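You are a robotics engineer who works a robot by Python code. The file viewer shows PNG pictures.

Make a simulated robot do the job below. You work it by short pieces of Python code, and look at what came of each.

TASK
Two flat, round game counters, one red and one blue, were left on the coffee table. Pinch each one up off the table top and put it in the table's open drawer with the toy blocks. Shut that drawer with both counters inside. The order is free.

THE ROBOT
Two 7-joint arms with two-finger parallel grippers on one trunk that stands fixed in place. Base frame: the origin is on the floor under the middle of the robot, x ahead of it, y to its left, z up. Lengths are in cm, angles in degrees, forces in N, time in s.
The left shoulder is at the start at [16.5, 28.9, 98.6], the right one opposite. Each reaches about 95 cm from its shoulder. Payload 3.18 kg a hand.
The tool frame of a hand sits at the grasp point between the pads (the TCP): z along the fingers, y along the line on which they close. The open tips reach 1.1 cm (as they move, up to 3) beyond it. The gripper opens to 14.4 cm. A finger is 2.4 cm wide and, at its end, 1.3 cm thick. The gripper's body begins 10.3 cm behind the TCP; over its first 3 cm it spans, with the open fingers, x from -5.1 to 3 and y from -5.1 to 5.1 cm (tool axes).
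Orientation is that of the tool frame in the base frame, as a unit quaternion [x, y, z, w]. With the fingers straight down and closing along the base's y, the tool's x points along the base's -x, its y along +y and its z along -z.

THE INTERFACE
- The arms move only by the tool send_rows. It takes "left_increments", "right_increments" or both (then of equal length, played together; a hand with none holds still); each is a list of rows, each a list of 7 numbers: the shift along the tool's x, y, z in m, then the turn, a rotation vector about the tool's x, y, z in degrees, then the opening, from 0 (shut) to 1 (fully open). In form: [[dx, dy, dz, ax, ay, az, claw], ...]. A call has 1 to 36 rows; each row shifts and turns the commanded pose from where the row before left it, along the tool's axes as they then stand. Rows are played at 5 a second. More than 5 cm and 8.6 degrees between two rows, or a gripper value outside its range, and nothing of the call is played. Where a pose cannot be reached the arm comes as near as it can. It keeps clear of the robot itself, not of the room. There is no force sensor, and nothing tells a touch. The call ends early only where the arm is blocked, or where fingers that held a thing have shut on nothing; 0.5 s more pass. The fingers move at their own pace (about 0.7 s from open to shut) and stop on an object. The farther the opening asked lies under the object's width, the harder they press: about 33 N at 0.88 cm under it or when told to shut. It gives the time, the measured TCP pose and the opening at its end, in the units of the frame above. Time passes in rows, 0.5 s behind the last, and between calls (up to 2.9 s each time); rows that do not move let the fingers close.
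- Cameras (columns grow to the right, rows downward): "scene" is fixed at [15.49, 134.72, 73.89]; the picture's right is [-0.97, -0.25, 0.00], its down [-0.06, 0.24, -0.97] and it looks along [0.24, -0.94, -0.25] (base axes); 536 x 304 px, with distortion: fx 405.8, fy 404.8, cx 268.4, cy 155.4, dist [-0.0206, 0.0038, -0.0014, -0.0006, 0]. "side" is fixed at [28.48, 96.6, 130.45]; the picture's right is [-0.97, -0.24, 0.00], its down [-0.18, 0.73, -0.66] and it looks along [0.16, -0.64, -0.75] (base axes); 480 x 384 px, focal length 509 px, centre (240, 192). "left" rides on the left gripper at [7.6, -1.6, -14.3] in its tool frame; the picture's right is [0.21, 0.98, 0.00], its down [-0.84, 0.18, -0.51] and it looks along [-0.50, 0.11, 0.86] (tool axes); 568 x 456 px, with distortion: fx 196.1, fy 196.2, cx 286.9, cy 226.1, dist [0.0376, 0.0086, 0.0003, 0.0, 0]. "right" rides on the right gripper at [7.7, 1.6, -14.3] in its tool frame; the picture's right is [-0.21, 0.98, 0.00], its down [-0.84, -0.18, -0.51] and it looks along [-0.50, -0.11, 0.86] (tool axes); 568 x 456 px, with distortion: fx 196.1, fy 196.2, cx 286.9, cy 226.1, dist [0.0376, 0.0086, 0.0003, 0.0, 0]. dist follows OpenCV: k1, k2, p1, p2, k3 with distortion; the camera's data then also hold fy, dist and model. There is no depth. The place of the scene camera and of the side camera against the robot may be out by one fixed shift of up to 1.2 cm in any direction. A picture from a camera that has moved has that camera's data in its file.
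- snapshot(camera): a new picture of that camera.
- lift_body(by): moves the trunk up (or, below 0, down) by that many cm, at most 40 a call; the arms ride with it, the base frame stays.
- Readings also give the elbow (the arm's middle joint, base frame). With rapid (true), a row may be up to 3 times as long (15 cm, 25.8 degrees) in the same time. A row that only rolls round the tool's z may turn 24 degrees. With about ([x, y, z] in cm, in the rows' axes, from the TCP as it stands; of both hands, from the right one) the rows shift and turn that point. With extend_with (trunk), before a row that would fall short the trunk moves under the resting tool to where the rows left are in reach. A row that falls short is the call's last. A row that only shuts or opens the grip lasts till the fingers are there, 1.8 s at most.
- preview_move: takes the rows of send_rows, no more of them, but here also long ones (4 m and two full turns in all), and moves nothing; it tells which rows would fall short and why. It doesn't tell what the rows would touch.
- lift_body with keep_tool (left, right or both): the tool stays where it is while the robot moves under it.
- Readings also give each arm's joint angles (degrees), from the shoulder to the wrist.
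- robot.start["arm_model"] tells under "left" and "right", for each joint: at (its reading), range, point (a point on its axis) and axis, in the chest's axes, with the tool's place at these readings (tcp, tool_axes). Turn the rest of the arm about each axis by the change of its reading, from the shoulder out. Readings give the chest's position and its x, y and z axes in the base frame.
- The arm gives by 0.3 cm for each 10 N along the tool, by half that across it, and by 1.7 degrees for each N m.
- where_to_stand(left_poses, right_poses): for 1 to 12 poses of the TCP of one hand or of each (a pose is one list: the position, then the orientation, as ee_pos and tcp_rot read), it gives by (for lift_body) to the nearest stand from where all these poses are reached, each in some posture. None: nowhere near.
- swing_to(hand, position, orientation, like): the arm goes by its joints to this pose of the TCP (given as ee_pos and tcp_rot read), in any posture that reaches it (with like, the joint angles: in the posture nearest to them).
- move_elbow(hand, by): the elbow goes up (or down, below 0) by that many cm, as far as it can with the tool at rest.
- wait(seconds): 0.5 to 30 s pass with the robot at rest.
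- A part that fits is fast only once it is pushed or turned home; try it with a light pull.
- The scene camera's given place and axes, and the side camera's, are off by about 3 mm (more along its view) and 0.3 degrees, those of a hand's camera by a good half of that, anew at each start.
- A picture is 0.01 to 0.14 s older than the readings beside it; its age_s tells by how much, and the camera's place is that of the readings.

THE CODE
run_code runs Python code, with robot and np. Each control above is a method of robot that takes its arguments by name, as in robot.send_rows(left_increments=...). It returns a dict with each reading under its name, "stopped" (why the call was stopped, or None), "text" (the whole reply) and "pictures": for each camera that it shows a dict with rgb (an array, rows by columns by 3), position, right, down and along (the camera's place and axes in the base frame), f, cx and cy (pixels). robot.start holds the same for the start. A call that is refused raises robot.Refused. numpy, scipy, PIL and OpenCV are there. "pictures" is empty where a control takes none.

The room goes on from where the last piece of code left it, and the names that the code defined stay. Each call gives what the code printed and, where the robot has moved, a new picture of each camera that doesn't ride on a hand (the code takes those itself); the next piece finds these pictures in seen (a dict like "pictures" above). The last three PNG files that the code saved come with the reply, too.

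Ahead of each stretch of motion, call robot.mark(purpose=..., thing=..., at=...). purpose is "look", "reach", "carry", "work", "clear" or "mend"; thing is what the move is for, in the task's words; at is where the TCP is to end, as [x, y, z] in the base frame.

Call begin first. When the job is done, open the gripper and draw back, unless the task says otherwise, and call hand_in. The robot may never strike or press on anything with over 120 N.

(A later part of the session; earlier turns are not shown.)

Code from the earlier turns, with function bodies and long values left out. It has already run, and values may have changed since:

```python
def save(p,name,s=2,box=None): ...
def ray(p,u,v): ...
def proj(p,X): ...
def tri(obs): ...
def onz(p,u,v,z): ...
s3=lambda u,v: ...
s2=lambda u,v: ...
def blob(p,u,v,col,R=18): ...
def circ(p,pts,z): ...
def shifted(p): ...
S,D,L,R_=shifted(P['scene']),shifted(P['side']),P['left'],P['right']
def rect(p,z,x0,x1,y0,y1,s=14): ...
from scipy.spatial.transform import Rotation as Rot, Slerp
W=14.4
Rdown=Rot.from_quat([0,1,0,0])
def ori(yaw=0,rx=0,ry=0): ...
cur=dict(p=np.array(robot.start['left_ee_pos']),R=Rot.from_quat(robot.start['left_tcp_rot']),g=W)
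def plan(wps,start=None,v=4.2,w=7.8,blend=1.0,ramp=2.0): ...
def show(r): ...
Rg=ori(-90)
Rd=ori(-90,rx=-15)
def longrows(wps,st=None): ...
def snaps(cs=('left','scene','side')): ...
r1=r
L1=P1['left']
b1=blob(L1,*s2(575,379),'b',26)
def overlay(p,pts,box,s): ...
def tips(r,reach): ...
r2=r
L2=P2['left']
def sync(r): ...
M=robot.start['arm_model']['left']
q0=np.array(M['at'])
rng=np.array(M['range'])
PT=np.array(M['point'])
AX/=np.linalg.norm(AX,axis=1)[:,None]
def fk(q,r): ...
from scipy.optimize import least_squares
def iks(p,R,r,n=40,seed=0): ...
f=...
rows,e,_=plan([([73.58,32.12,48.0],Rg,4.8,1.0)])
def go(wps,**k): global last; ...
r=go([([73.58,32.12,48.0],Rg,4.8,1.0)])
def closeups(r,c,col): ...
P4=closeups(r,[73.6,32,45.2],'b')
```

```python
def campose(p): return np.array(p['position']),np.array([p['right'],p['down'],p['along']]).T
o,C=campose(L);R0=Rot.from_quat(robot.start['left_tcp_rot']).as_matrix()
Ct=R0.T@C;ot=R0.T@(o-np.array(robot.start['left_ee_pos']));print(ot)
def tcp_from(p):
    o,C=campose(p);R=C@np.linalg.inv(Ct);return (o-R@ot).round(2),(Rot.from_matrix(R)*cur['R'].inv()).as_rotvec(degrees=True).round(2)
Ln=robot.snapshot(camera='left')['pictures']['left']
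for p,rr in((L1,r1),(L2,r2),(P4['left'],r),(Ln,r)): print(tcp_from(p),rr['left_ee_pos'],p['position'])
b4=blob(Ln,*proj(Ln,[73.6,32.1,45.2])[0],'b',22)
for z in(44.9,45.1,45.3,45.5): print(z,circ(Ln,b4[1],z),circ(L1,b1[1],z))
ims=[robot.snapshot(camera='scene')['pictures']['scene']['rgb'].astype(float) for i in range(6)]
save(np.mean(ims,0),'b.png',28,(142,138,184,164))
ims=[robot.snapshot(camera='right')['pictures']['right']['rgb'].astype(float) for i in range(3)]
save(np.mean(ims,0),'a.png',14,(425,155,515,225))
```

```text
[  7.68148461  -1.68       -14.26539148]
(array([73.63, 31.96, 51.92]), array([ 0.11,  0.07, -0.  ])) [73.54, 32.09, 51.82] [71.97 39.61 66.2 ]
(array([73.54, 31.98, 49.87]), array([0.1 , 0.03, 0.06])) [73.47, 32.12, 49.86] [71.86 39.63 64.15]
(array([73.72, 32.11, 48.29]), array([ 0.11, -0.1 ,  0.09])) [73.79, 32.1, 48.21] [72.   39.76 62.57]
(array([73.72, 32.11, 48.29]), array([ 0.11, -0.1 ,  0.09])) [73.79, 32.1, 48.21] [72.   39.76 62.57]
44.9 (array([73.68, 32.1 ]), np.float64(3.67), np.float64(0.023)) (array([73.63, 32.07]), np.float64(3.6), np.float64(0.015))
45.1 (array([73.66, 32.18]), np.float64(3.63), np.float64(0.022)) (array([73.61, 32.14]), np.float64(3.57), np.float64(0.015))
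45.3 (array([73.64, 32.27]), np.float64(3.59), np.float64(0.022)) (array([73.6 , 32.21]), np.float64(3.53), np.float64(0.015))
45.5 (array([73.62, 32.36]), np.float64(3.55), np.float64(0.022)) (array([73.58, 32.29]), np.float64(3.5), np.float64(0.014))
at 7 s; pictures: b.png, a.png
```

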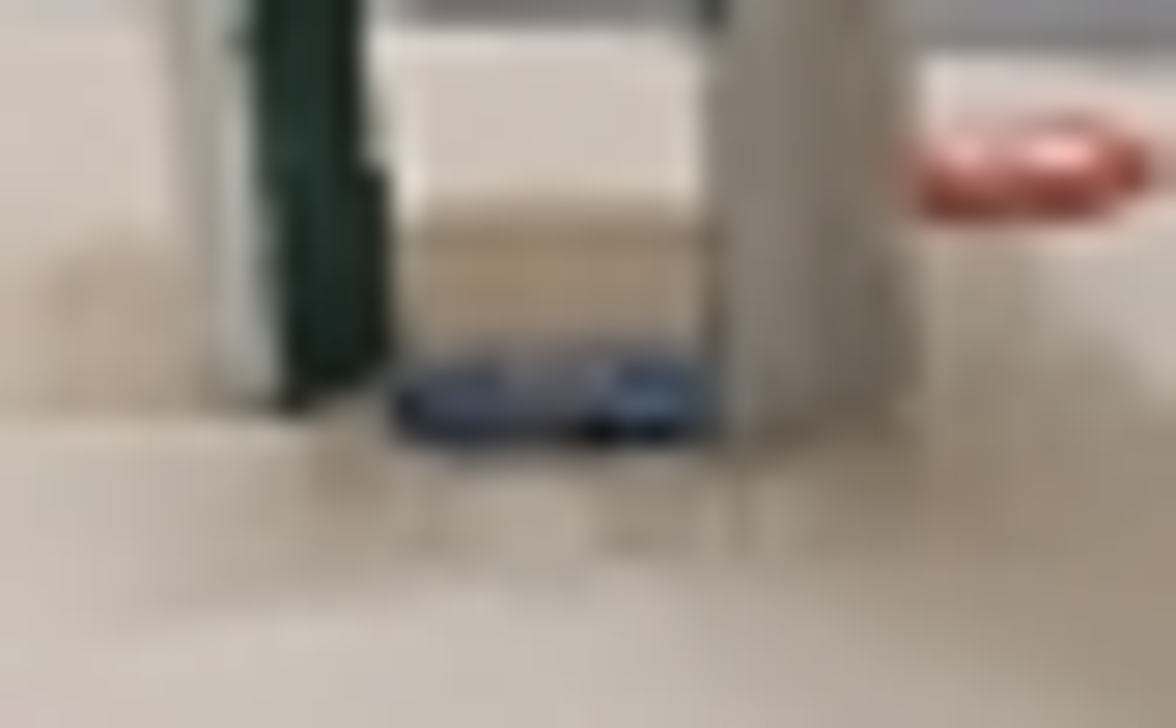

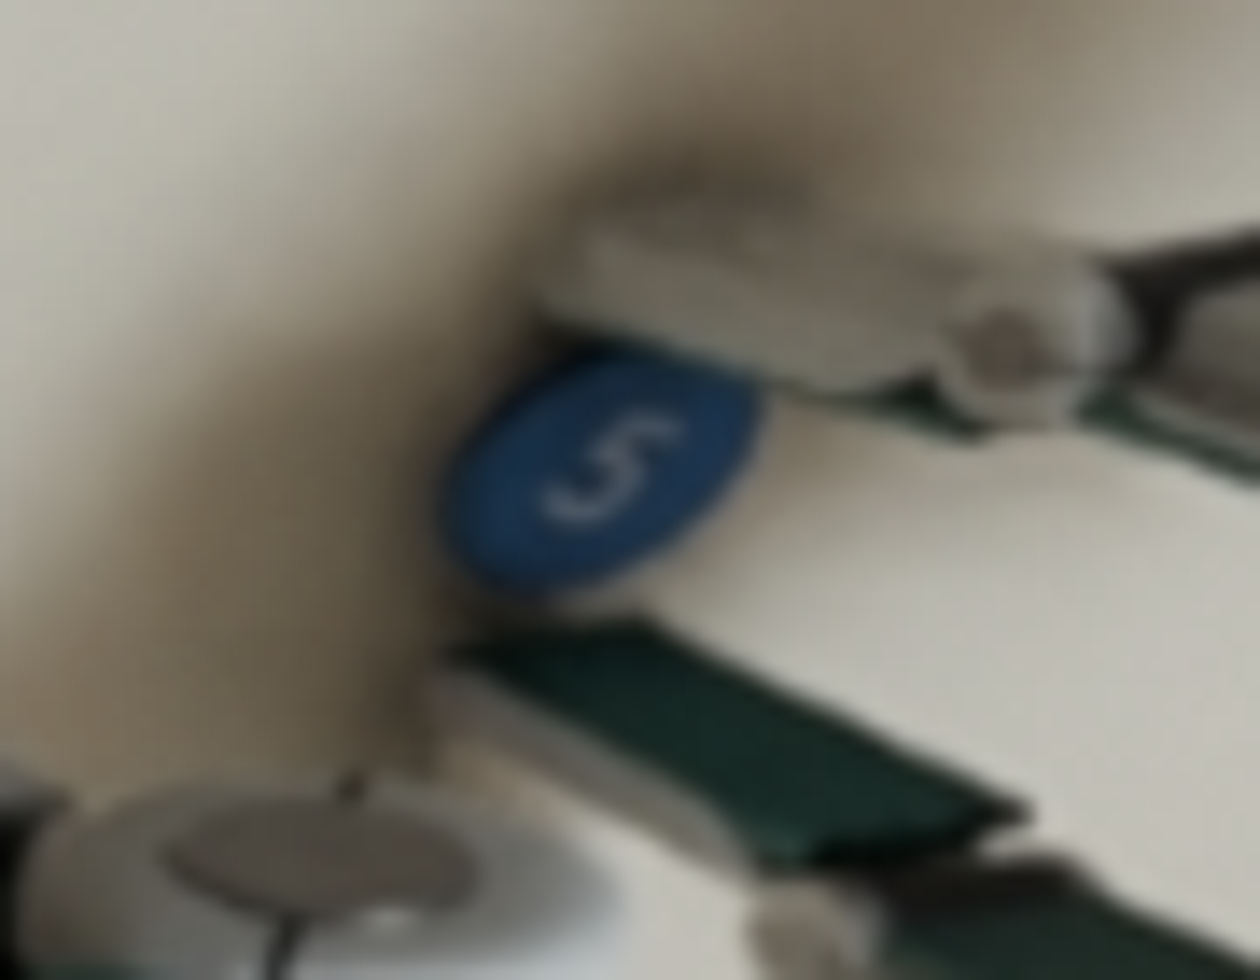

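```python
r=robot.send_rows(left_increments=[[0,0,0.0012,0,0,0,4.3/W],[0,0,0,0,0,0,3.8/W],[0,0,0,0,0,0,3.3/W],[0,0,0,0,0,0,2.85/W]])
cur['p']=cur['p']-[0,0,.12];cur['g']=2.85;show(r);r5=r
P5=closeups(r,[73.6,32,45.2],'b');print(tcp_from(P5['left']))
```

```text
{'stopped': None, 'clock': 8.3, 'left_ee_pos': [73.68, 31.95, 48.16], 'left_tcp_rot': [0.706, 0.708, -0.002, 0.001], 'left_grip_width': 3.55, 'left_joint angles': [-58.3, 143.5, 67.9, 73.8, 110.5, -72.4, -31.2], 'left_elbow': [49.01, 48.04, 89.05], "left joints allow a turn about the tool's z of": [140.0, -200.0], 'chest position': [16.69, -0.06, 96.57]}
cmd [73.58 32.12 47.88] err [ 0.1  -0.17  0.28] rot err [-0.24  0.08  0.16]
(array([73.6 , 32.01, 48.25]), array([-0.16,  0.09,  0.01]))
at 8 s; pictures: scene, side, a.png, b.png
```

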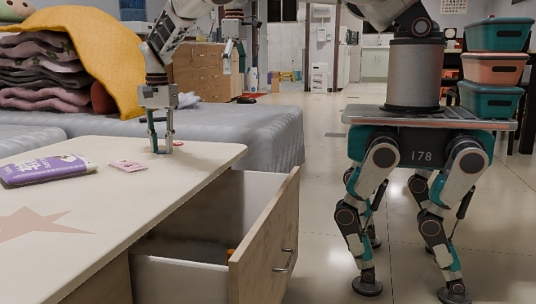

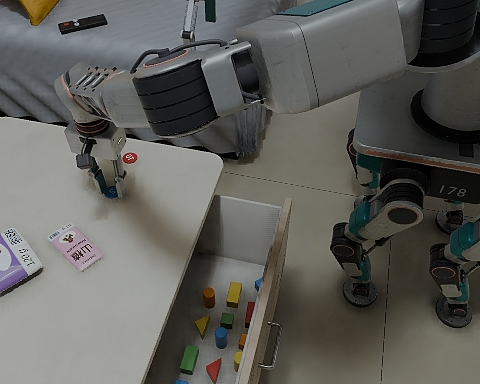

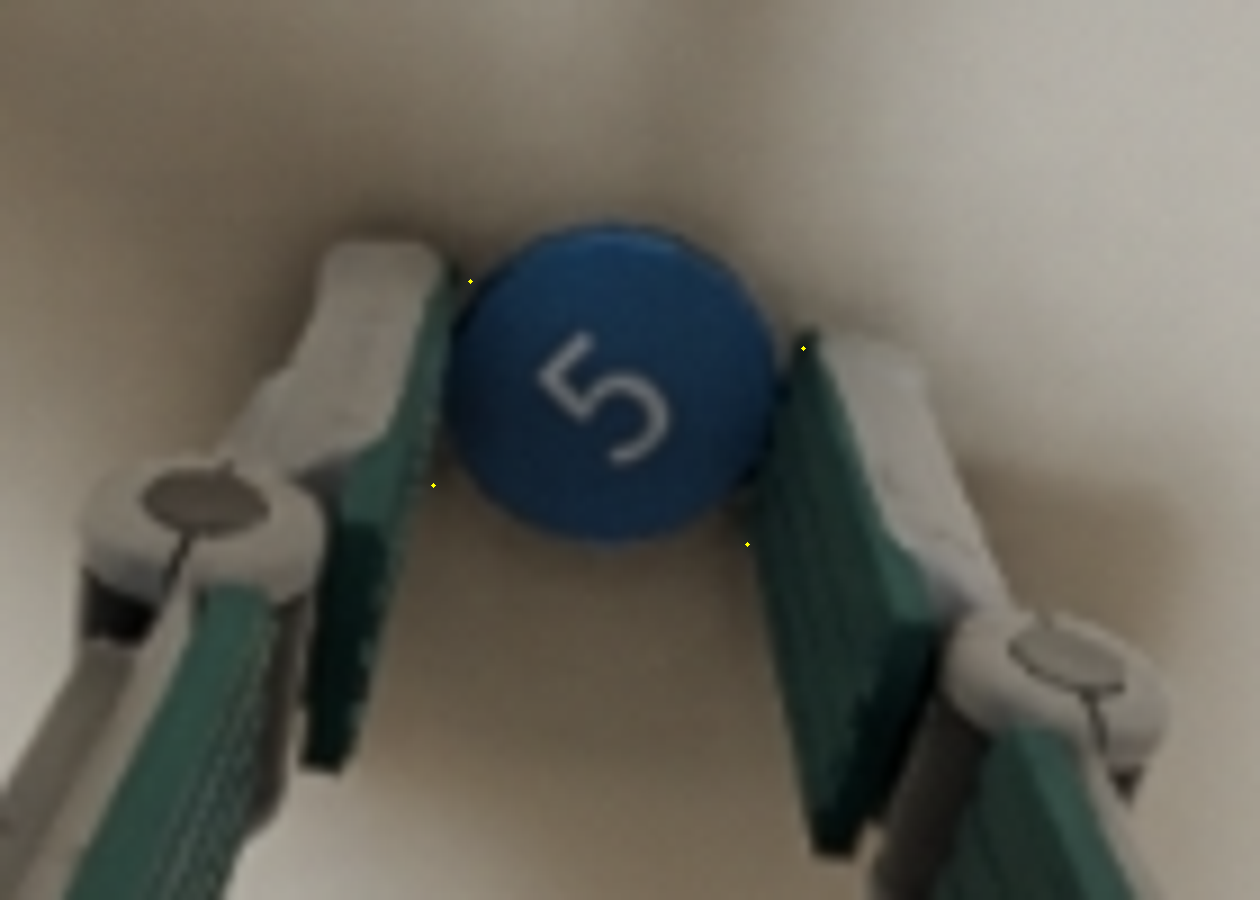

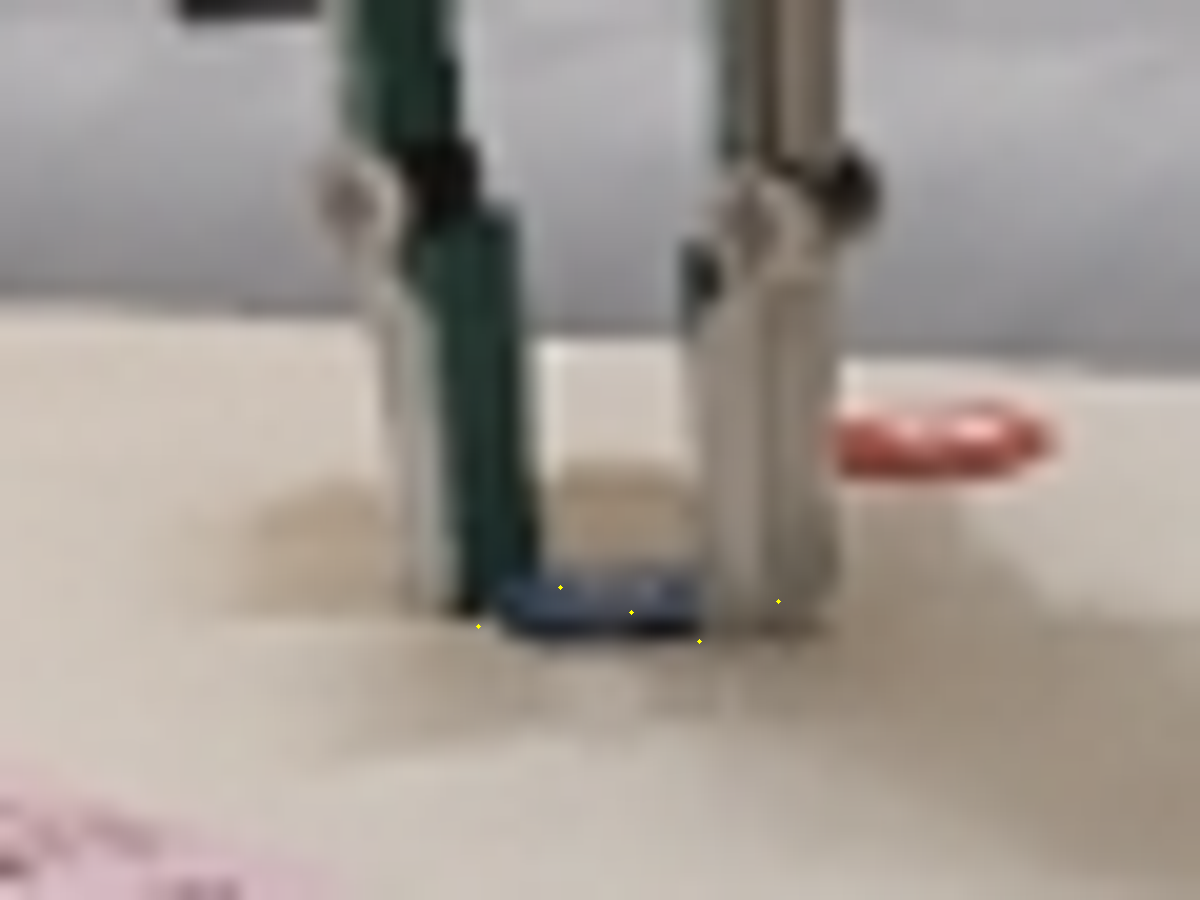

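```python
g=2.85
def pv(wps,**k):
    rows,e,_=plan(wps,**k);
    if len(rows)>36: return len(rows),'too long'
    return len(rows),robot.preview_move(left_increments=rows)['text']
print(pv([([73.6,32,54],Rg,g),([44.6,35,54],Rd,g),([44.6,27,17],Rd,g)]))
for y,z in[(42,56),(46,56),(50,56),(52,58),(55,58),(48,62)]:
    print(y,z,pv([([73.6,32,53],Rg,g),([46,y,z],Rg,g),([44.6,y-5,45],Rg,g),([44.6,27,17],Rd,g)]))
qa=np.array(r5['left_joint angles'])
for q in iks(np.array([44.6,36,58]),Rd,r5,n=40):
    path=[fk(qa+(q-qa)*t,r5) for t in np.linspace(0,1,7)]
    print(q.round(),[tuple(p[0].round().astype(int).tolist()) for p in path],max(np.degrees(np.arccos(-p[1][2,2].clip(-1,1))) for p in path).round())
```

```text
(20, 'left hand would fall short: row 17, 18, 19, 20 (row 17: joint 1, 2 at its end (1 is at the shoulder); short by 2.7 cm and 0.0 degrees; another posture of the arm reaches the last pose; with extend_with the robot looks for a place from which the rows are in reach)')
42 56 (21, 'left hand would fall short: row 18, 19, 20, 21 (row 18: joint 1, 2 at its end (1 is at the shoulder); short by 3.0 cm and 1.0 degrees; another posture of the arm reaches the last pose; with extend_with the robot looks for a place from which the rows are in reach)')
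46 56 (21, 'left hand would fall short: row 18, 19, 20, 21 (row 18: joint 1, 2 at its end (1 is at the shoulder); short by 2.6 cm and 1.0 degrees; another posture of the arm reaches the last pose; with extend_with the robot looks for a place from which the rows are in reach)')
50 56 (22, 'left hand would fall short: row 19, 20, 21, 22 (row 19: joint 1, 2 at its end (1 is at the shoulder); short by 2.9 cm and 1.0 degrees; another posture of the arm reaches the last pose; with extend_with the robot looks for a place from which the rows are in reach)')
52 58 (23, 'left hand would fall short: row 20, 21, 22, 23 (row 20: joint 1, 2 at its end (1 is at the shoulder); short by 3.0 cm and 1.0 degrees; another posture of the arm reaches the last pose; with extend_with the robot looks for a place from which the rows are in reach)')
55 58 (24, 'left hand would fall short: row 21, 22, 23, 24 (row 21: joint 1, 2 at its end (1 is at the shoulder); short by 3.3 cm and 1.0 degrees; another posture of the arm reaches the last pose; with extend_with the robot looks for a place from which the rows are in reach)')
48 62 (24, 'left hand would fall short: row 21, 22, 23, 24 (row 21: joint 1, 2 at its end (1 is at the shoulder); short by 3.2 cm and 1.0 degrees; another posture of the arm reaches the last pose; with extend_with the robot looks for a place from which the rows are in reach)')
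[  0. 136. -10. 135.  99. -14. -38.] [(74, 32, 48), (72, 32, 50), (69, 33, 51), (64, 35, 53), (58, 36, 54), (51, 37, 56), (45, 36, 58)] 15.0
[  2. 130.  -7. 135.  97. -23. -34.] [(74, 32, 48), (72, 33, 50), (69, 35, 52), (64, 37, 53), (58, 38, 55), (51, 38, 56), (45, 36, 58)] 15.0
[  25.   67.    1.  135.  107. -103.  -17.] [(74, 32, 48), (71, 46, 55), (64, 55, 59), (56, 58, 60), (50, 56, 59), (46, 48, 57), (45, 36, 58)] 15.0
[  31.   36.   13.  135.  130. -158.    7.] [(74, 32, 48), (68, 51, 57), (57, 61, 62), (46, 64, 62), (40, 59, 59), (40, 49, 56), (45, 36, 58)] 18.0
[ 32.  83. -14. 135. 102. -81. -22.] [(74, 32, 48), (72, 44, 55), (67, 52, 59), (59, 56, 61), (53, 54, 59), (48, 47, 58), (45, 36, 58)] 15.0
[ 51.  87. -36. 135. 101. -76. -23.] [(74, 32, 48), (73, 45, 56), (67, 55, 61), (59, 59, 63), (52, 57, 61), (48, 48, 58), (45, 36, 58)] 17.0
[160.  -8. 147. 135. -69. -55. 172.] [(74, 32, 48), (88, 56, 102), (49, 80, 142), (-3, 93, 124), (-10, 85, 72), (23, 60, 47), (45, 36, 58)] 115.0
[160.  -8. 147. 135. -69. -55. 172.] [(74, 32, 48), (88, 56, 102), (49, 80, 142), (-3, 93, 124), (-10, 85, 72), (23, 60, 47), (45, 36, 58)] 115.0
[160.  -8. 147. 135. -70. -55. 172.] [(74, 32, 48), (88, 56, 102), (49, 79, 142), (-3, 92, 124), (-10, 85, 72), (22, 60, 47), (45, 36, 58)] 115.0
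at 8 s; pictures: scene, side
```

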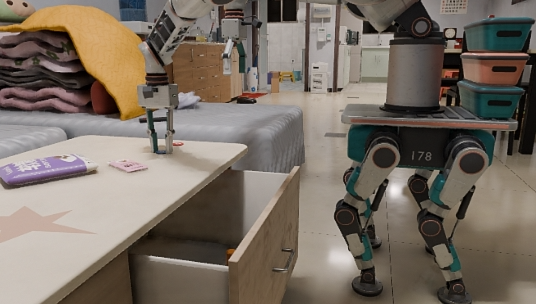

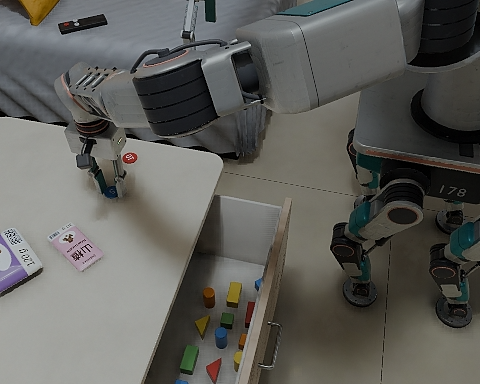

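```python
def track(q,poses,r):
    q=np.array(q,float);out=[]
    for p,R in poses:
        for it in range(30):
            a,b,pts,axs=fk(q,r)
            e=np.r_[(p-a)/100,Rot.from_matrix(R.as_matrix()@b.T).as_rotvec()]
            if np.abs(e).max()<1e-4:break
            J=np.r_[np.cross(axs,(a-pts)/100).T,axs.T]
            dq=np.degrees(J.T@np.linalg.solve(J@J.T+1e-4*np.eye(6),e))
            q=np.clip(q+dq*min(1,3/np.abs(dq).max()),rng[:,0],rng[:,1])
        out.append(q.copy())
    return out
st0=dict(p=np.array(robot.start['left_ee_pos']),R=Rdown,g=W)
print(track(q0,plan([([72.8,32.5,56],Rg,5.4),([73.6,32,52],Rg,5.4,3)],start=st0)[2],robot.start)[-1].round())
# poses over the drawer where the elbow circle passes the shoulder pole
for Rn,nm in((Rd,'15'),(ori(-90,rx=-20),'20')):
  for z in(50,52,54,56,58):
    def res(x):
        q=np.r_[20,90,x[:5]];a,b,_,_=fk(q,r5);return np.r_[a-[44.6,x[5],z],20*Rot.from_matrix(b@Rn.as_matrix().T).as_rotvec()]
    o=least_squares(res,[0,135,100,-80,-20,36]);print(nm,z,o.x.round(1))
for mid in([66,33,55],[58,34,55],[52,35,55],[44.6,37,54]):
    qm=track(qa,plan([([73.6,32,53],Rg,g),(mid,Rd,g)])[2],r5)[-1];print('mid',mid,qm.round())
    for seed in([25,67,1,135,107,-103,-17],[32,80,-14,135,102,-81,-22]):
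        q=track(seed,[(np.array([44.6,37,53]),Rd)],r5)[-1]
        path=[fk(qm+(q-qm)*t,r5) for t in np.linspace(0,1,7)]
        print('  ',q.round(),[tuple(p[0].round().astype(int).tolist()) for p in path])
for seed in([25,67,1,135,107,-103,-17],[32,80,-14,135,102,-81,-22]):
    q=track(seed,[(np.array([44.6,37,53]),Rd)],r5)[-1]
    qq=track(q,plan([([44.6,27,17],Rd,g)],start=dict(p=np.array([44.6,37,53]),R=Rd,g=g))[2],r5)[-1];print(qq.round(),fk(qq,r5)[2][3].round())
```

```text
[-60. 147.  59.  69. 118. -68. -36.]
15 50 [-17.7 120.2  99.5 -57.7 -47.5  44.5]
15 52 [-14.9 124.7  98.6 -61.2 -41.   42.2]
15 54 [-12.  128.4  99.  -64.7 -35.8  40.3]
15 56 [ -8.8 131.5 100.4 -68.1 -31.5  38.8]
15 58 [ -5.4 134.1 102.5 -71.6 -27.7  37.6]
20 50 [-18.5 118.4 105.7 -54.3 -54.9  43.4]
20 52 [-15.9 123.3 103.5 -57.1 -47.6  40.8]
20 54 [-13.  127.2 102.9 -60.1 -41.6  38.8]
20 56 [ -9.9 130.5 103.5 -63.3 -36.7  37.2]
20 58 [ -6.5 133.3 104.9 -66.5 -32.5  35.9]
mid [66, 33, 55] [-55. 123.  72.  96. 116. -69. -36.]
   [  22.   60.   -0.  130.   99. -102.  -24.] [(66, 33, 55), (62, 44, 57), (57, 51, 59), (51, 54, 58), (46, 52, 56), (44, 46, 54), (45, 37, 53)]
   [ 29.  77. -16. 130.  96. -80. -27.] [(66, 33, 55), (63, 42, 57), (59, 49, 58), (54, 51, 57), (49, 50, 56), (46, 45, 54), (45, 37, 53)]
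mid [58, 34, 55] [-53. 113.  68. 112. 108. -66. -30.]
   [  22.   60.   -0.  130.   99. -102.  -24.] [(58, 34, 55), (55, 43, 57), (52, 48, 57), (48, 50, 57), (45, 49, 55), (44, 44, 54), (45, 37, 53)]
   [ 29.  77. -16. 130.  96. -80. -27.] [(58, 34, 55), (56, 41, 56), (53, 45, 57), (50, 47, 56), (47, 46, 55), (45, 43, 54), (45, 37, 53)]
mid [52, 35, 55] [-53. 105.  66. 122. 103. -66. -27.]
   [  22.   60.   -0.  130.   99. -102.  -24.] [(52, 35, 55), (50, 42, 56), (48, 46, 56), (45, 48, 56), (44, 46, 55), (44, 43, 54), (45, 37, 53)]
   [ 29.  77. -16. 130.  96. -80. -27.] [(52, 35, 55), (51, 40, 56), (49, 43, 56), (47, 44, 55), (46, 44, 55), (45, 41, 54), (45, 37, 53)]
mid [44.6, 37, 54] [-55.  94.  62. 131.  95. -64. -28.]
   [  22.   60.   -0.  130.   99. -102.  -24.] [(45, 37, 54), (44, 42, 55), (43, 44, 55), (42, 45, 55), (42, 44, 54), (43, 41, 53), (45, 37, 53)]
   [ 29.  77. -16. 130.  96. -80. -27.] [(45, 37, 54), (44, 40, 54), (44, 41, 54), (44, 42, 54), (44, 41, 54), (44, 39, 53), (45, 37, 53)]
[ 35.  20. -23.  72.  54. -67. -65.] [18. 40. 61.]
[ 40.  27. -37.  72.  59. -60. -58.] [20. 44. 62.]
at 8 s; pictures: none, as the robot has not moved
```

```python
def ikj1(p,R,j1,r,seed=(80,-14,130,100,-80,-25)):
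    def res(x):
        a,b,_,_=fk(np.r_[j1,x],r);return np.r_[a-p,20*Rot.from_matrix(b@R.as_matrix().T).as_rotvec()]
    s=np.array(seed,float);s[1]-=j1-30
    o=least_squares(res,s);return np.r_[j1,o.x],o.cost
def clear_front(q,r):
    _,_,pts,ax=fk(q,r);w=pts[5];d=ax[4]
    T=w+np.outer(np.linspace(0,25,60),d)
    return np.min(np.hypot(T[:,0]-36.4,T[:,2]-40.3)).round(1),(-ax[5]).round(2)
mid=[53,34.5,55]
qm=track(qa,plan([([73.6,32,53],Rg,g),(mid,Rd,g)])[2],r5)[-1]
for top in([44.6,37,53],[44.6,39,53]):
  top=np.array(top)
  for j1 in(30,50,70,90):
    q,c=ikj1(top,Rd,j1,r5)
    path=[fk(qm+(q-qm)*t,r5) for t in np.linspace(0,1,5)]
    qq=track(q,plan([([44.6,27,16.7],Rd,g)],start=dict(p=top,R=Rd,g=g))[2],r5)[-1]
    print(q.round(),round(c,3),[tuple(p[0].round().astype(int).tolist()) for p in path],'->',qq.round(),clear_front(qq,r5))
```

```text
[ 30.  78. -18. 130.  96. -79. -27.] 0.0 [(53, 34, 55), (51, 42, 56), (48, 45, 56), (45, 43, 54), (45, 37, 53)] -> [ 40.  27. -38.  71.  59. -59. -59.] (np.float64(5.4), array([ 0.45,  0.58, -0.67]))
[ 50.  84. -41. 130.  94. -71. -28.] 0.0 [(53, 34, 55), (51, 42, 56), (48, 44, 56), (46, 42, 54), (45, 37, 53)] -> [ 47.  33. -54.  71.  63. -51. -52.] (np.float64(6.2), array([ 0.53,  0.53, -0.66]))
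[ 70.  85. -62. 130.  94. -68. -28.] 0.0 [(53, 34, 55), (51, 42, 56), (48, 45, 56), (46, 43, 54), (45, 37, 53)] -> [ 57.  37. -73.  71.  66. -42. -46.] (np.float64(7.1), array([ 0.61,  0.47, -0.64]))
[ 90.  86. -83. 130.  94. -65. -28.] 0.0 [(53, 34, 55), (51, 43, 56), (48, 46, 56), (45, 42, 54), (45, 37, 53)] -> [ 68.  38. -93.  71.  68. -33. -39.] (np.float64(7.7), array([ 0.68,  0.39, -0.62]))
[ 30.  84. -21. 129.  97. -70. -32.] 0.0 [(53, 34, 55), (51, 41, 56), (48, 44, 55), (46, 43, 54), (45, 39, 53)] -> [ 41.  28. -40.  71.  60. -58. -57.] (np.float64(5.6), array([ 0.47,  0.58, -0.67]))
[ 50.  87. -42. 129.  96. -67. -33.] 0.0 [(53, 34, 55), (51, 41, 56), (48, 44, 56), (46, 43, 54), (45, 39, 53)] -> [ 48.  34. -55.  71.  63. -51. -52.] (np.float64(6.3), array([ 0.53,  0.53, -0.66]))
[ 70.  88. -63. 129.  96. -65. -33.] 0.0 [(53, 34, 55), (51, 42, 56), (48, 45, 56), (46, 44, 54), (45, 39, 53)] -> [ 58.  37. -74.  71.  66. -42. -45.] (np.float64(7.1), array([ 0.61,  0.47, -0.64]))
[ 90.  88. -83. 129.  96. -64. -33.] 0.0 [(53, 34, 55), (51, 43, 56), (48, 46, 56), (46, 44, 54), (45, 39, 53)] -> [ 69.  38. -93.  71.  68. -33. -39.] (np.float64(7.7), array([ 0.68,  0.39, -0.62]))
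at 8 s; pictures: none, as the robot has not moved
```

```python
robot.mark(purpose='carry',thing='blue counter',at=[45.5,27,16.7])
r=go([([73.6,32.1,51.5],Rg,g,1.6),(mid,Rd,g,3.6)])
P6=snaps();save(P6['left'],'left.png',2);r6=r
```

```text
11 rows
{'stopped': None, 'clock': 11.1, 'left_ee_pos': [52.98, 34.54, 54.88], 'left_tcp_rot': [0.703, 0.699, -0.094, 0.092], 'left_grip_width': 3.55, 'left_joint angles': [-46.9, 107.6, 59.2, 120.4, 104.2, -63.2, -28.2], 'left_elbow': [31.96, 62.74, 94.28], "left joints allow a turn about the tool's z of": [140.0, -200.0], 'chest position': [16.76, 0.11, 96.6]}
cmd [53.  34.5 55. ] err [-0.02  0.04 -0.12] rot err [-0.11  0.12 -0.34]
at 11 s; pictures: scene, side, left.png
```

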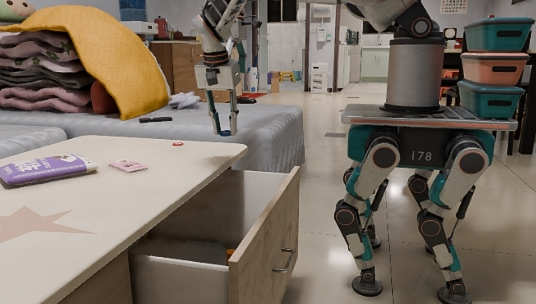

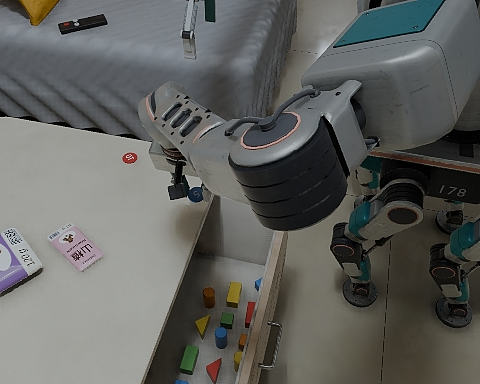

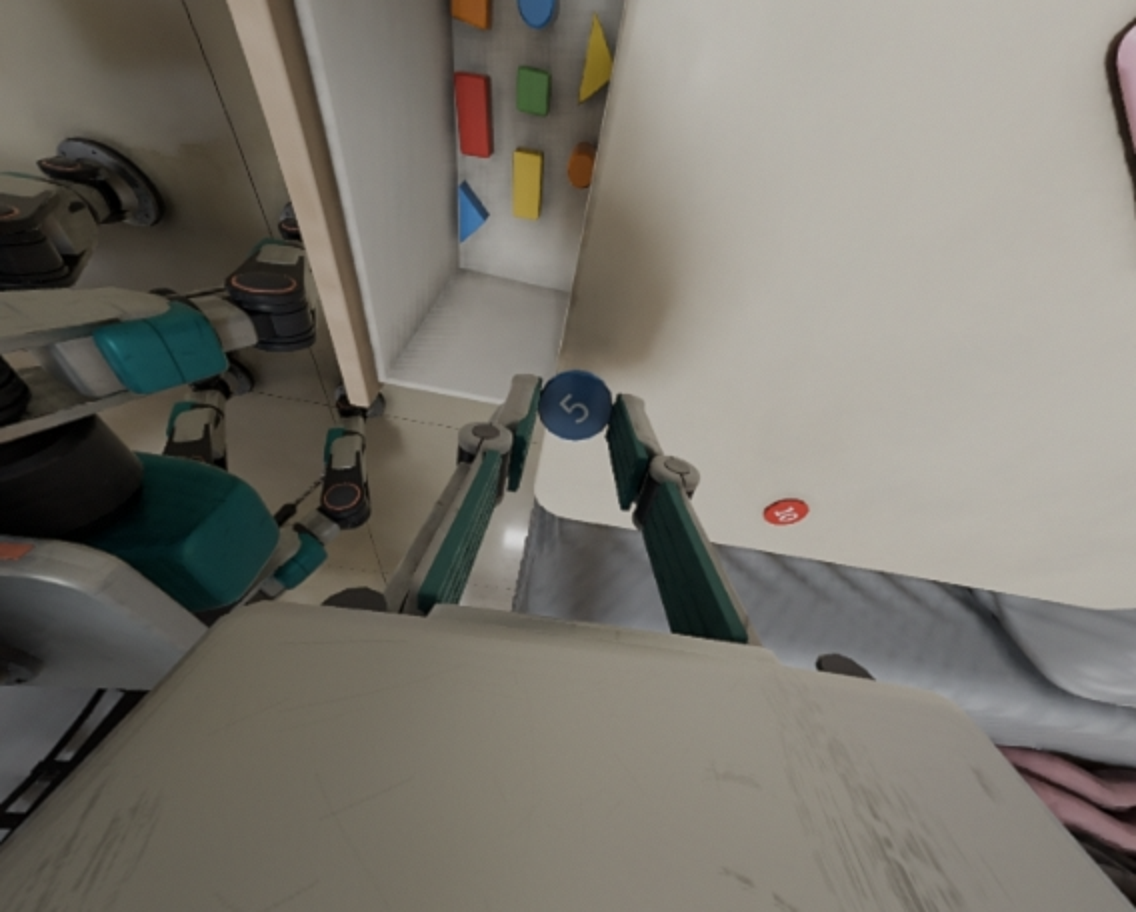

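```python
top=np.array([44.7,37,52.5])
q,c=ikj1(top,Rd,62,r6);print(q.round(1),c)
try:
    r=robot.swing_to(hand='left',position=top.tolist(),orientation=Rd.as_quat().tolist(),like=q.tolist())
    cur.update(p=top,R=Rd);show(r);r7=r
    P7=snaps();save(P7['left'],'left.png',2);save(P7['scene'],'scene.png',3)
except robot.Refused as e: print('refused',e)
```

```text
[ 62.   84.  -54.3 129.9  93.3 -68.5 -27.6] 2.629663699319386e-28
refused it found no way there; nothing moved
at 11 s; pictures: scene, side
```

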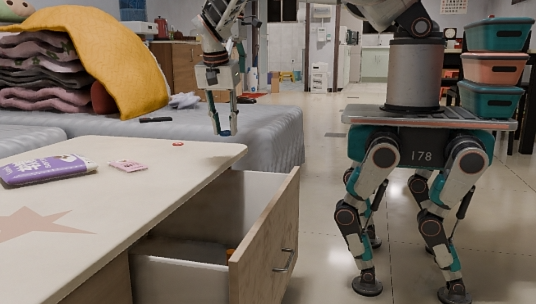

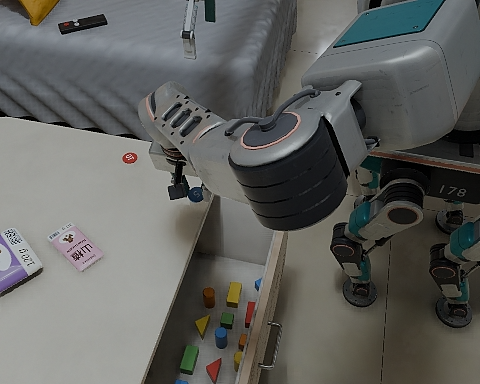

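```python
qm=np.array(r6['left_joint angles'])
for top in([44.7,37,52.5],[44.7,38,56],[44.7,42,55]):
  top=np.array(top)
  for j1 in(20,40,62):
    q,c=ikj1(top,Rd,j1,r6)
    path=[fk(qm+(q-qm)*t,r6) for t in np.linspace(0,1,5)]
    qq=track(q,plan([([44.6,27,16.7],Rd,g)],start=dict(p=top,R=Rd,g=g))[2],r6)[-1]
    print(q.round(),[tuple(p[0].round().astype(int).tolist()) for p in path],[round(np.degrees((Rot.from_matrix(p[1])*Rd.inv()).magnitude())) for p in path],'->',qq.round(),clear_front(qq,r6)[0])
```

```text
[ 20.  61.   0. 130.  97. -98. -26.] [(53, 35, 55), (50, 44, 56), (46, 47, 56), (44, 44, 54), (44, 37, 53)] [0, 8, 11, 8, 1] -> [ 36.  21. -25.  71.  55. -65. -64.] 4.9
[ 40.  81. -30. 130.  94. -74. -27.] [(53, 35, 55), (51, 42, 56), (48, 45, 55), (46, 43, 54), (45, 37, 53)] [0, 7, 9, 7, 0] -> [ 44.  30. -45.  71.  61. -55. -55.] 5.8
[ 62.  84. -54. 130.  93. -68. -28.] [(53, 35, 55), (51, 42, 56), (48, 45, 55), (46, 43, 54), (45, 37, 53)] [0, 7, 10, 7, 0] -> [ 53.  36. -65.  71.  65. -46. -48.] 6.7
[ 20.  79.  -3. 132. 101. -83. -27.] [(53, 35, 55), (51, 41, 56), (48, 43, 57), (46, 42, 56), (45, 38, 56)] [0, 5, 7, 6, 0] -> [ 39.  25. -33.  71.  57. -62. -60.] 5.2
[ 40.  88. -28. 132. 100. -71. -29.] [(53, 35, 55), (51, 40, 56), (48, 43, 57), (46, 42, 57), (45, 38, 56)] [0, 5, 7, 5, 0] -> [ 43.  30. -45.  71.  61. -56. -55.] 5.8
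[ 62.  89. -50. 132.  99. -70. -29.] [(53, 35, 55), (51, 41, 57), (48, 44, 57), (46, 42, 57), (45, 38, 56)] [0, 6, 8, 6, 0] -> [ 52.  36. -63.  71.  64. -47. -49.] 6.6
[ 20. 100. -16. 128. 102. -54. -42.] [(53, 35, 55), (51, 38, 55), (49, 41, 56), (47, 42, 55), (45, 42, 55)] [0, 3, 3, 2, 0] -> [ 40.  26. -36.  71.  58. -60. -59.] 5.3
[ 40.  94. -32. 128. 102. -61. -40.] [(53, 35, 55), (51, 40, 56), (49, 43, 56), (47, 44, 56), (45, 42, 55)] [0, 4, 6, 4, 0] -> [ 44.  31. -47.  71.  61. -54. -54.] 5.9
[ 62.  93. -53. 128. 102. -64. -40.] [(53, 35, 55), (51, 41, 56), (49, 45, 57), (46, 45, 56), (45, 42, 55)] [0, 6, 7, 5, 0] -> [ 53.  36. -66.  71.  65. -46. -48.] 6.7
at 11 s; pictures: none, as the robot has not moved
```

```python
done=False
for top,j1 in[([44.7,37,55],60),([44.7,38,56],50),([44.7,38,57],40),([44.7,37,59],55),([44.7,38,56],25)]:
    top=np.array(top);q,c=ikj1(top,Rd,j1,r6)
    try:
        r=robot.swing_to(hand='left',position=top.tolist(),orientation=Rd.as_quat().tolist(),like=q.tolist())
    except robot.Refused as e:
        print(top,j1,'refused',e);continue
    print(top,q.round());cur.update(p=top,R=Rd);show(r);r7=r;done=True
    P7=snaps();save(P7['left'],'left.png',2);save(P7['scene'],'scene.png',3);break
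```

```text
[44.7 37.  55. ] 60 refused it found no way there; nothing moved
[44.7 38.  56. ] 50 refused it found no way there; nothing moved
[44.7 38.  57. ] 40 refused it found no way there; nothing moved
[44.7 37.  59. ] 55 refused it found no way there; nothing moved
[44.7 38.  56. ] 25 refused it found no way there; nothing moved
at 11 s; pictures: scene, side
```

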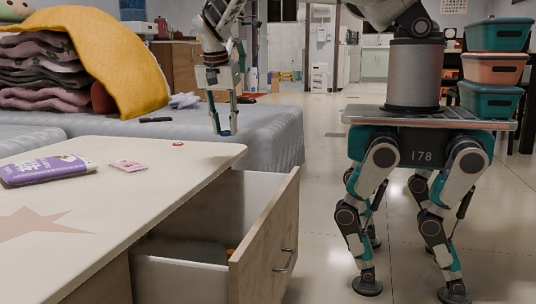

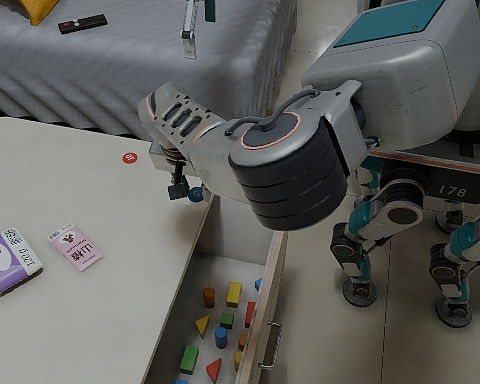

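```python
def swivel(q,dz,r):
    q=np.array(q,float);a,b,pts,_=fk(q,r);R=Rot.from_matrix(b);z0=pts[3][2];prev=None
    for i in range(400):
        a2,b2,pts,axs=fk(q,r)
        if (pts[3][2]-z0)*np.sign(dz)>=abs(dz):break
        J=np.r_[np.cross(axs,(a2-pts)/100).T,axs.T];n=np.linalg.svd(J)[2][-1]
        if prev is None:
            if (fk(q+n,r)[2][3][2]-pts[3][2])*dz<0:n=-n
        elif n@prev<0:n=-n
        prev=n;qn=q+n*1.5
        if (qn<rng[:,0]).any() or (qn>rng[:,1]).any():break
        q=track(qn,[(a,R)],r)[-1]
    return q
for top,tilt in[([44.7,42,55],15),([44.7,45,55],15),([44.7,42,56],20),([44.7,45,56],20),([44.7,48,55],15)]:
    top=np.array(top);Rt=ori(-90,rx=-tilt)
    q1=track(qm,plan([(top,Rt,g)])[2],r6)[-1]
    print(top,tilt,q1.round())
    for dz in(-3,-6,-10):
        q=swivel(q1,dz,r6)
        qq=track(q,plan([([44.6,27,16.7],Rd,g)],start=dict(p=top,R=Rt,g=g))[2],r6)[-1]
        print('   ',dz,q.round(),'->',qq.round(),clear_front(qq,r6)[0])
for top,Rt in[([44.7,30,53],Rd),([44.7,33,53],Rg),([46,30,58],Rg)]:
  top=np.array(top)
  for j1 in(45,70):
    q,c=ikj1(top,Rt,j1,r6)
    path=[fk(qm+(q-qm)*t,r6) for t in np.linspace(0,1,5)]
    print(q.round(),round(c,3),[tuple(p[0].round().astype(int).tolist()) for p in path])
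```

```text
[44.7 42.  55. ] 15 [-47.  87.  57. 128. 102. -68. -39.]
    -3 [ -4.  82.  19. 128. 103. -75. -37.] -> [-66. 147.  34.  81.  17. -12.  39.] 23.1
    -6 [  4.  77.  14. 128. 103. -83. -35.] -> [ 39.  25. -33.  71.  57. -62. -61.] 5.2
    -10 [ 10.  69.  12. 128. 105. -93. -33.] -> [ 37.  22. -27.  71.  55. -65. -63.] 5.0
[44.7 45.  55. ] 15 [-46.  85.  58. 124. 106. -69. -45.]
    -3 [-15.  80.  31. 124. 106. -77. -43.] -> [-66. 147.  34.  81.  17. -12.  39.] 23.1
    -6 [ -3.  75.  22. 124. 106. -85. -41.] -> [ 39.  25. -33.  71.  57. -61. -60.] 5.2
    -10 [  5.  68.  19. 124. 107. -94. -38.] -> [ 37.  22. -26.  71.  55. -65. -64.] 4.9
[44.7 42.  56. ] 20 [-46.  85.  58. 126. 110. -67. -47.]
    -3 [-14.  81.  29. 126. 110. -74. -44.] -> [-66. 147.  34.  81.  17. -12.  39.] 23.2
    -6 [ -1.  75.  21. 126. 110. -82. -41.] -> [ 39.  25. -34.  71.  58. -61. -60.] 5.2
    -10 [  6.  68.  18. 126. 111. -92. -38.] -> [ 37.  22. -26.  71.  55. -65. -63.] 5.0
[44.7 45.  56. ] 20 [-46.  83.  59. 122. 114. -69. -52.]
    -3 [-19.  79.  37. 122. 113. -77. -49.] -> [-66. 147.  34.  81.  18. -12.  37.] 23.3
    -6 [ -7.  74.  28. 122. 113. -84. -47.] -> [ 39.  26. -34.  71.  58. -61. -60.] 5.3
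    -10 [  3.  67.  24. 122. 113. -94. -43.] -> [ 36.  21. -26.  71.  55. -65. -64.] 4.9
[44.7 48.  55. ] 15 [-46.  82.  59. 121. 109. -71. -51.]
    -3 [-20.  78.  37. 121. 109. -79. -48.] -> [-66. 147.  34.  81.  18. -12.  38.] 23.3
    -6 [ -8.  74.  29. 121. 109. -86. -46.] -> [ 39.  26. -34.  71.  58. -61. -60.] 5.3
    -10 [  2.  67.  24. 121. 110. -96. -43.] -> [ 36.  21. -25.  71.  55. -65. -64.] 4.9
[ 45.  66. -31. 135.  92. -93. -11.] 0.0 [(53, 35, 55), (49, 44, 56), (45, 45, 55), (44, 40, 53), (45, 30, 53)]
[ 70.  74. -61. 135.  89. -79. -11.] 0.0 [(53, 35, 55), (50, 43, 56), (46, 44, 55), (45, 38, 53), (45, 30, 53)]
[  45.   55.  -28.  137.   95. -126.    7.] 0.0 [(53, 35, 55), (47, 46, 56), (42, 48, 54), (41, 43, 52), (45, 33, 53)]
[  70.   68.  -59.  137.   90. -104.    6.] 0.0 [(53, 35, 55), (48, 45, 56), (44, 46, 54), (43, 41, 53), (45, 33, 53)]
[  45.   39.  -16.  141.  137. -180.   47.] 0.417 [(53, 35, 55), (43, 47, 57), (35, 48, 57), (36, 41, 55), (46, 30, 58)]
[  70.   60.  -48.  139.  105. -125.   20.] 0.0 [(53, 35, 55), (48, 45, 57), (43, 45, 56), (43, 38, 56), (46, 30, 58)]
at 11 s; pictures: none, as the robot has not moved
```

```python
done=False
for top,Rt,j1 in[([44.7,30,54],Rd,60),([44.7,30,53.5],ori(-90,rx=-20),60),([47,31,53.5],Rd,55),([44.7,31,54],Rd,35),([44.7,32,54],Rd,80)]:
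    top=np.array(top);q,c=ikj1(top,Rt,j1,r6)
    if c>1e-3 or q[1]>88: print('skip',q.round());continue
    try:
        r=robot.swing_to(hand='left',position=top.tolist(),orientation=Rt.as_quat().tolist(),like=q.tolist())
    except robot.Refused as e:
        print(top,q.round(),'refused',e);continue
    print(top,q.round());cur.update(p=top,R=Rt);show(r);r7=r;done=True
    P7=snaps();save(P7['left'],'left.png',2);save(P7['scene'],'scene.png',3);break
```

```text
[44.7 30.  54. ] [ 60.  73. -48. 136.  91. -84. -10.] refused it found no way there; nothing moved
[44.7 30.  53.5] [ 60.  76. -50. 133.  92. -73. -19.] refused it found no way there; nothing moved
[47.  31.  53.5] [ 55.  69. -39. 131.  95. -89. -13.] refused it found no way there; nothing moved
[44.7 31.  54. ] [  35.   58.  -15.  135.   97. -107.  -11.]
{'stopped': None, 'clock': 15.1, 'left_ee_pos': [44.58, 30.97, 53.94], 'left_tcp_rot': [0.701, 0.701, -0.091, 0.092], 'left_grip_width': 3.55, 'left_joint angles': [34.8, 58.3, -15.1, 135.1, 96.9, -105.9, -11.0], 'left_elbow': [19.24, 59.24, 75.36], 'chest position': [16.74, 0.11, 96.64]}
cmd [44.7 31.  54. ] err [-0.12 -0.03 -0.06] rot err [ 0.13 -0.08  0.01]
at 15 s; pictures: scene, side, left.png, scene.png
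```

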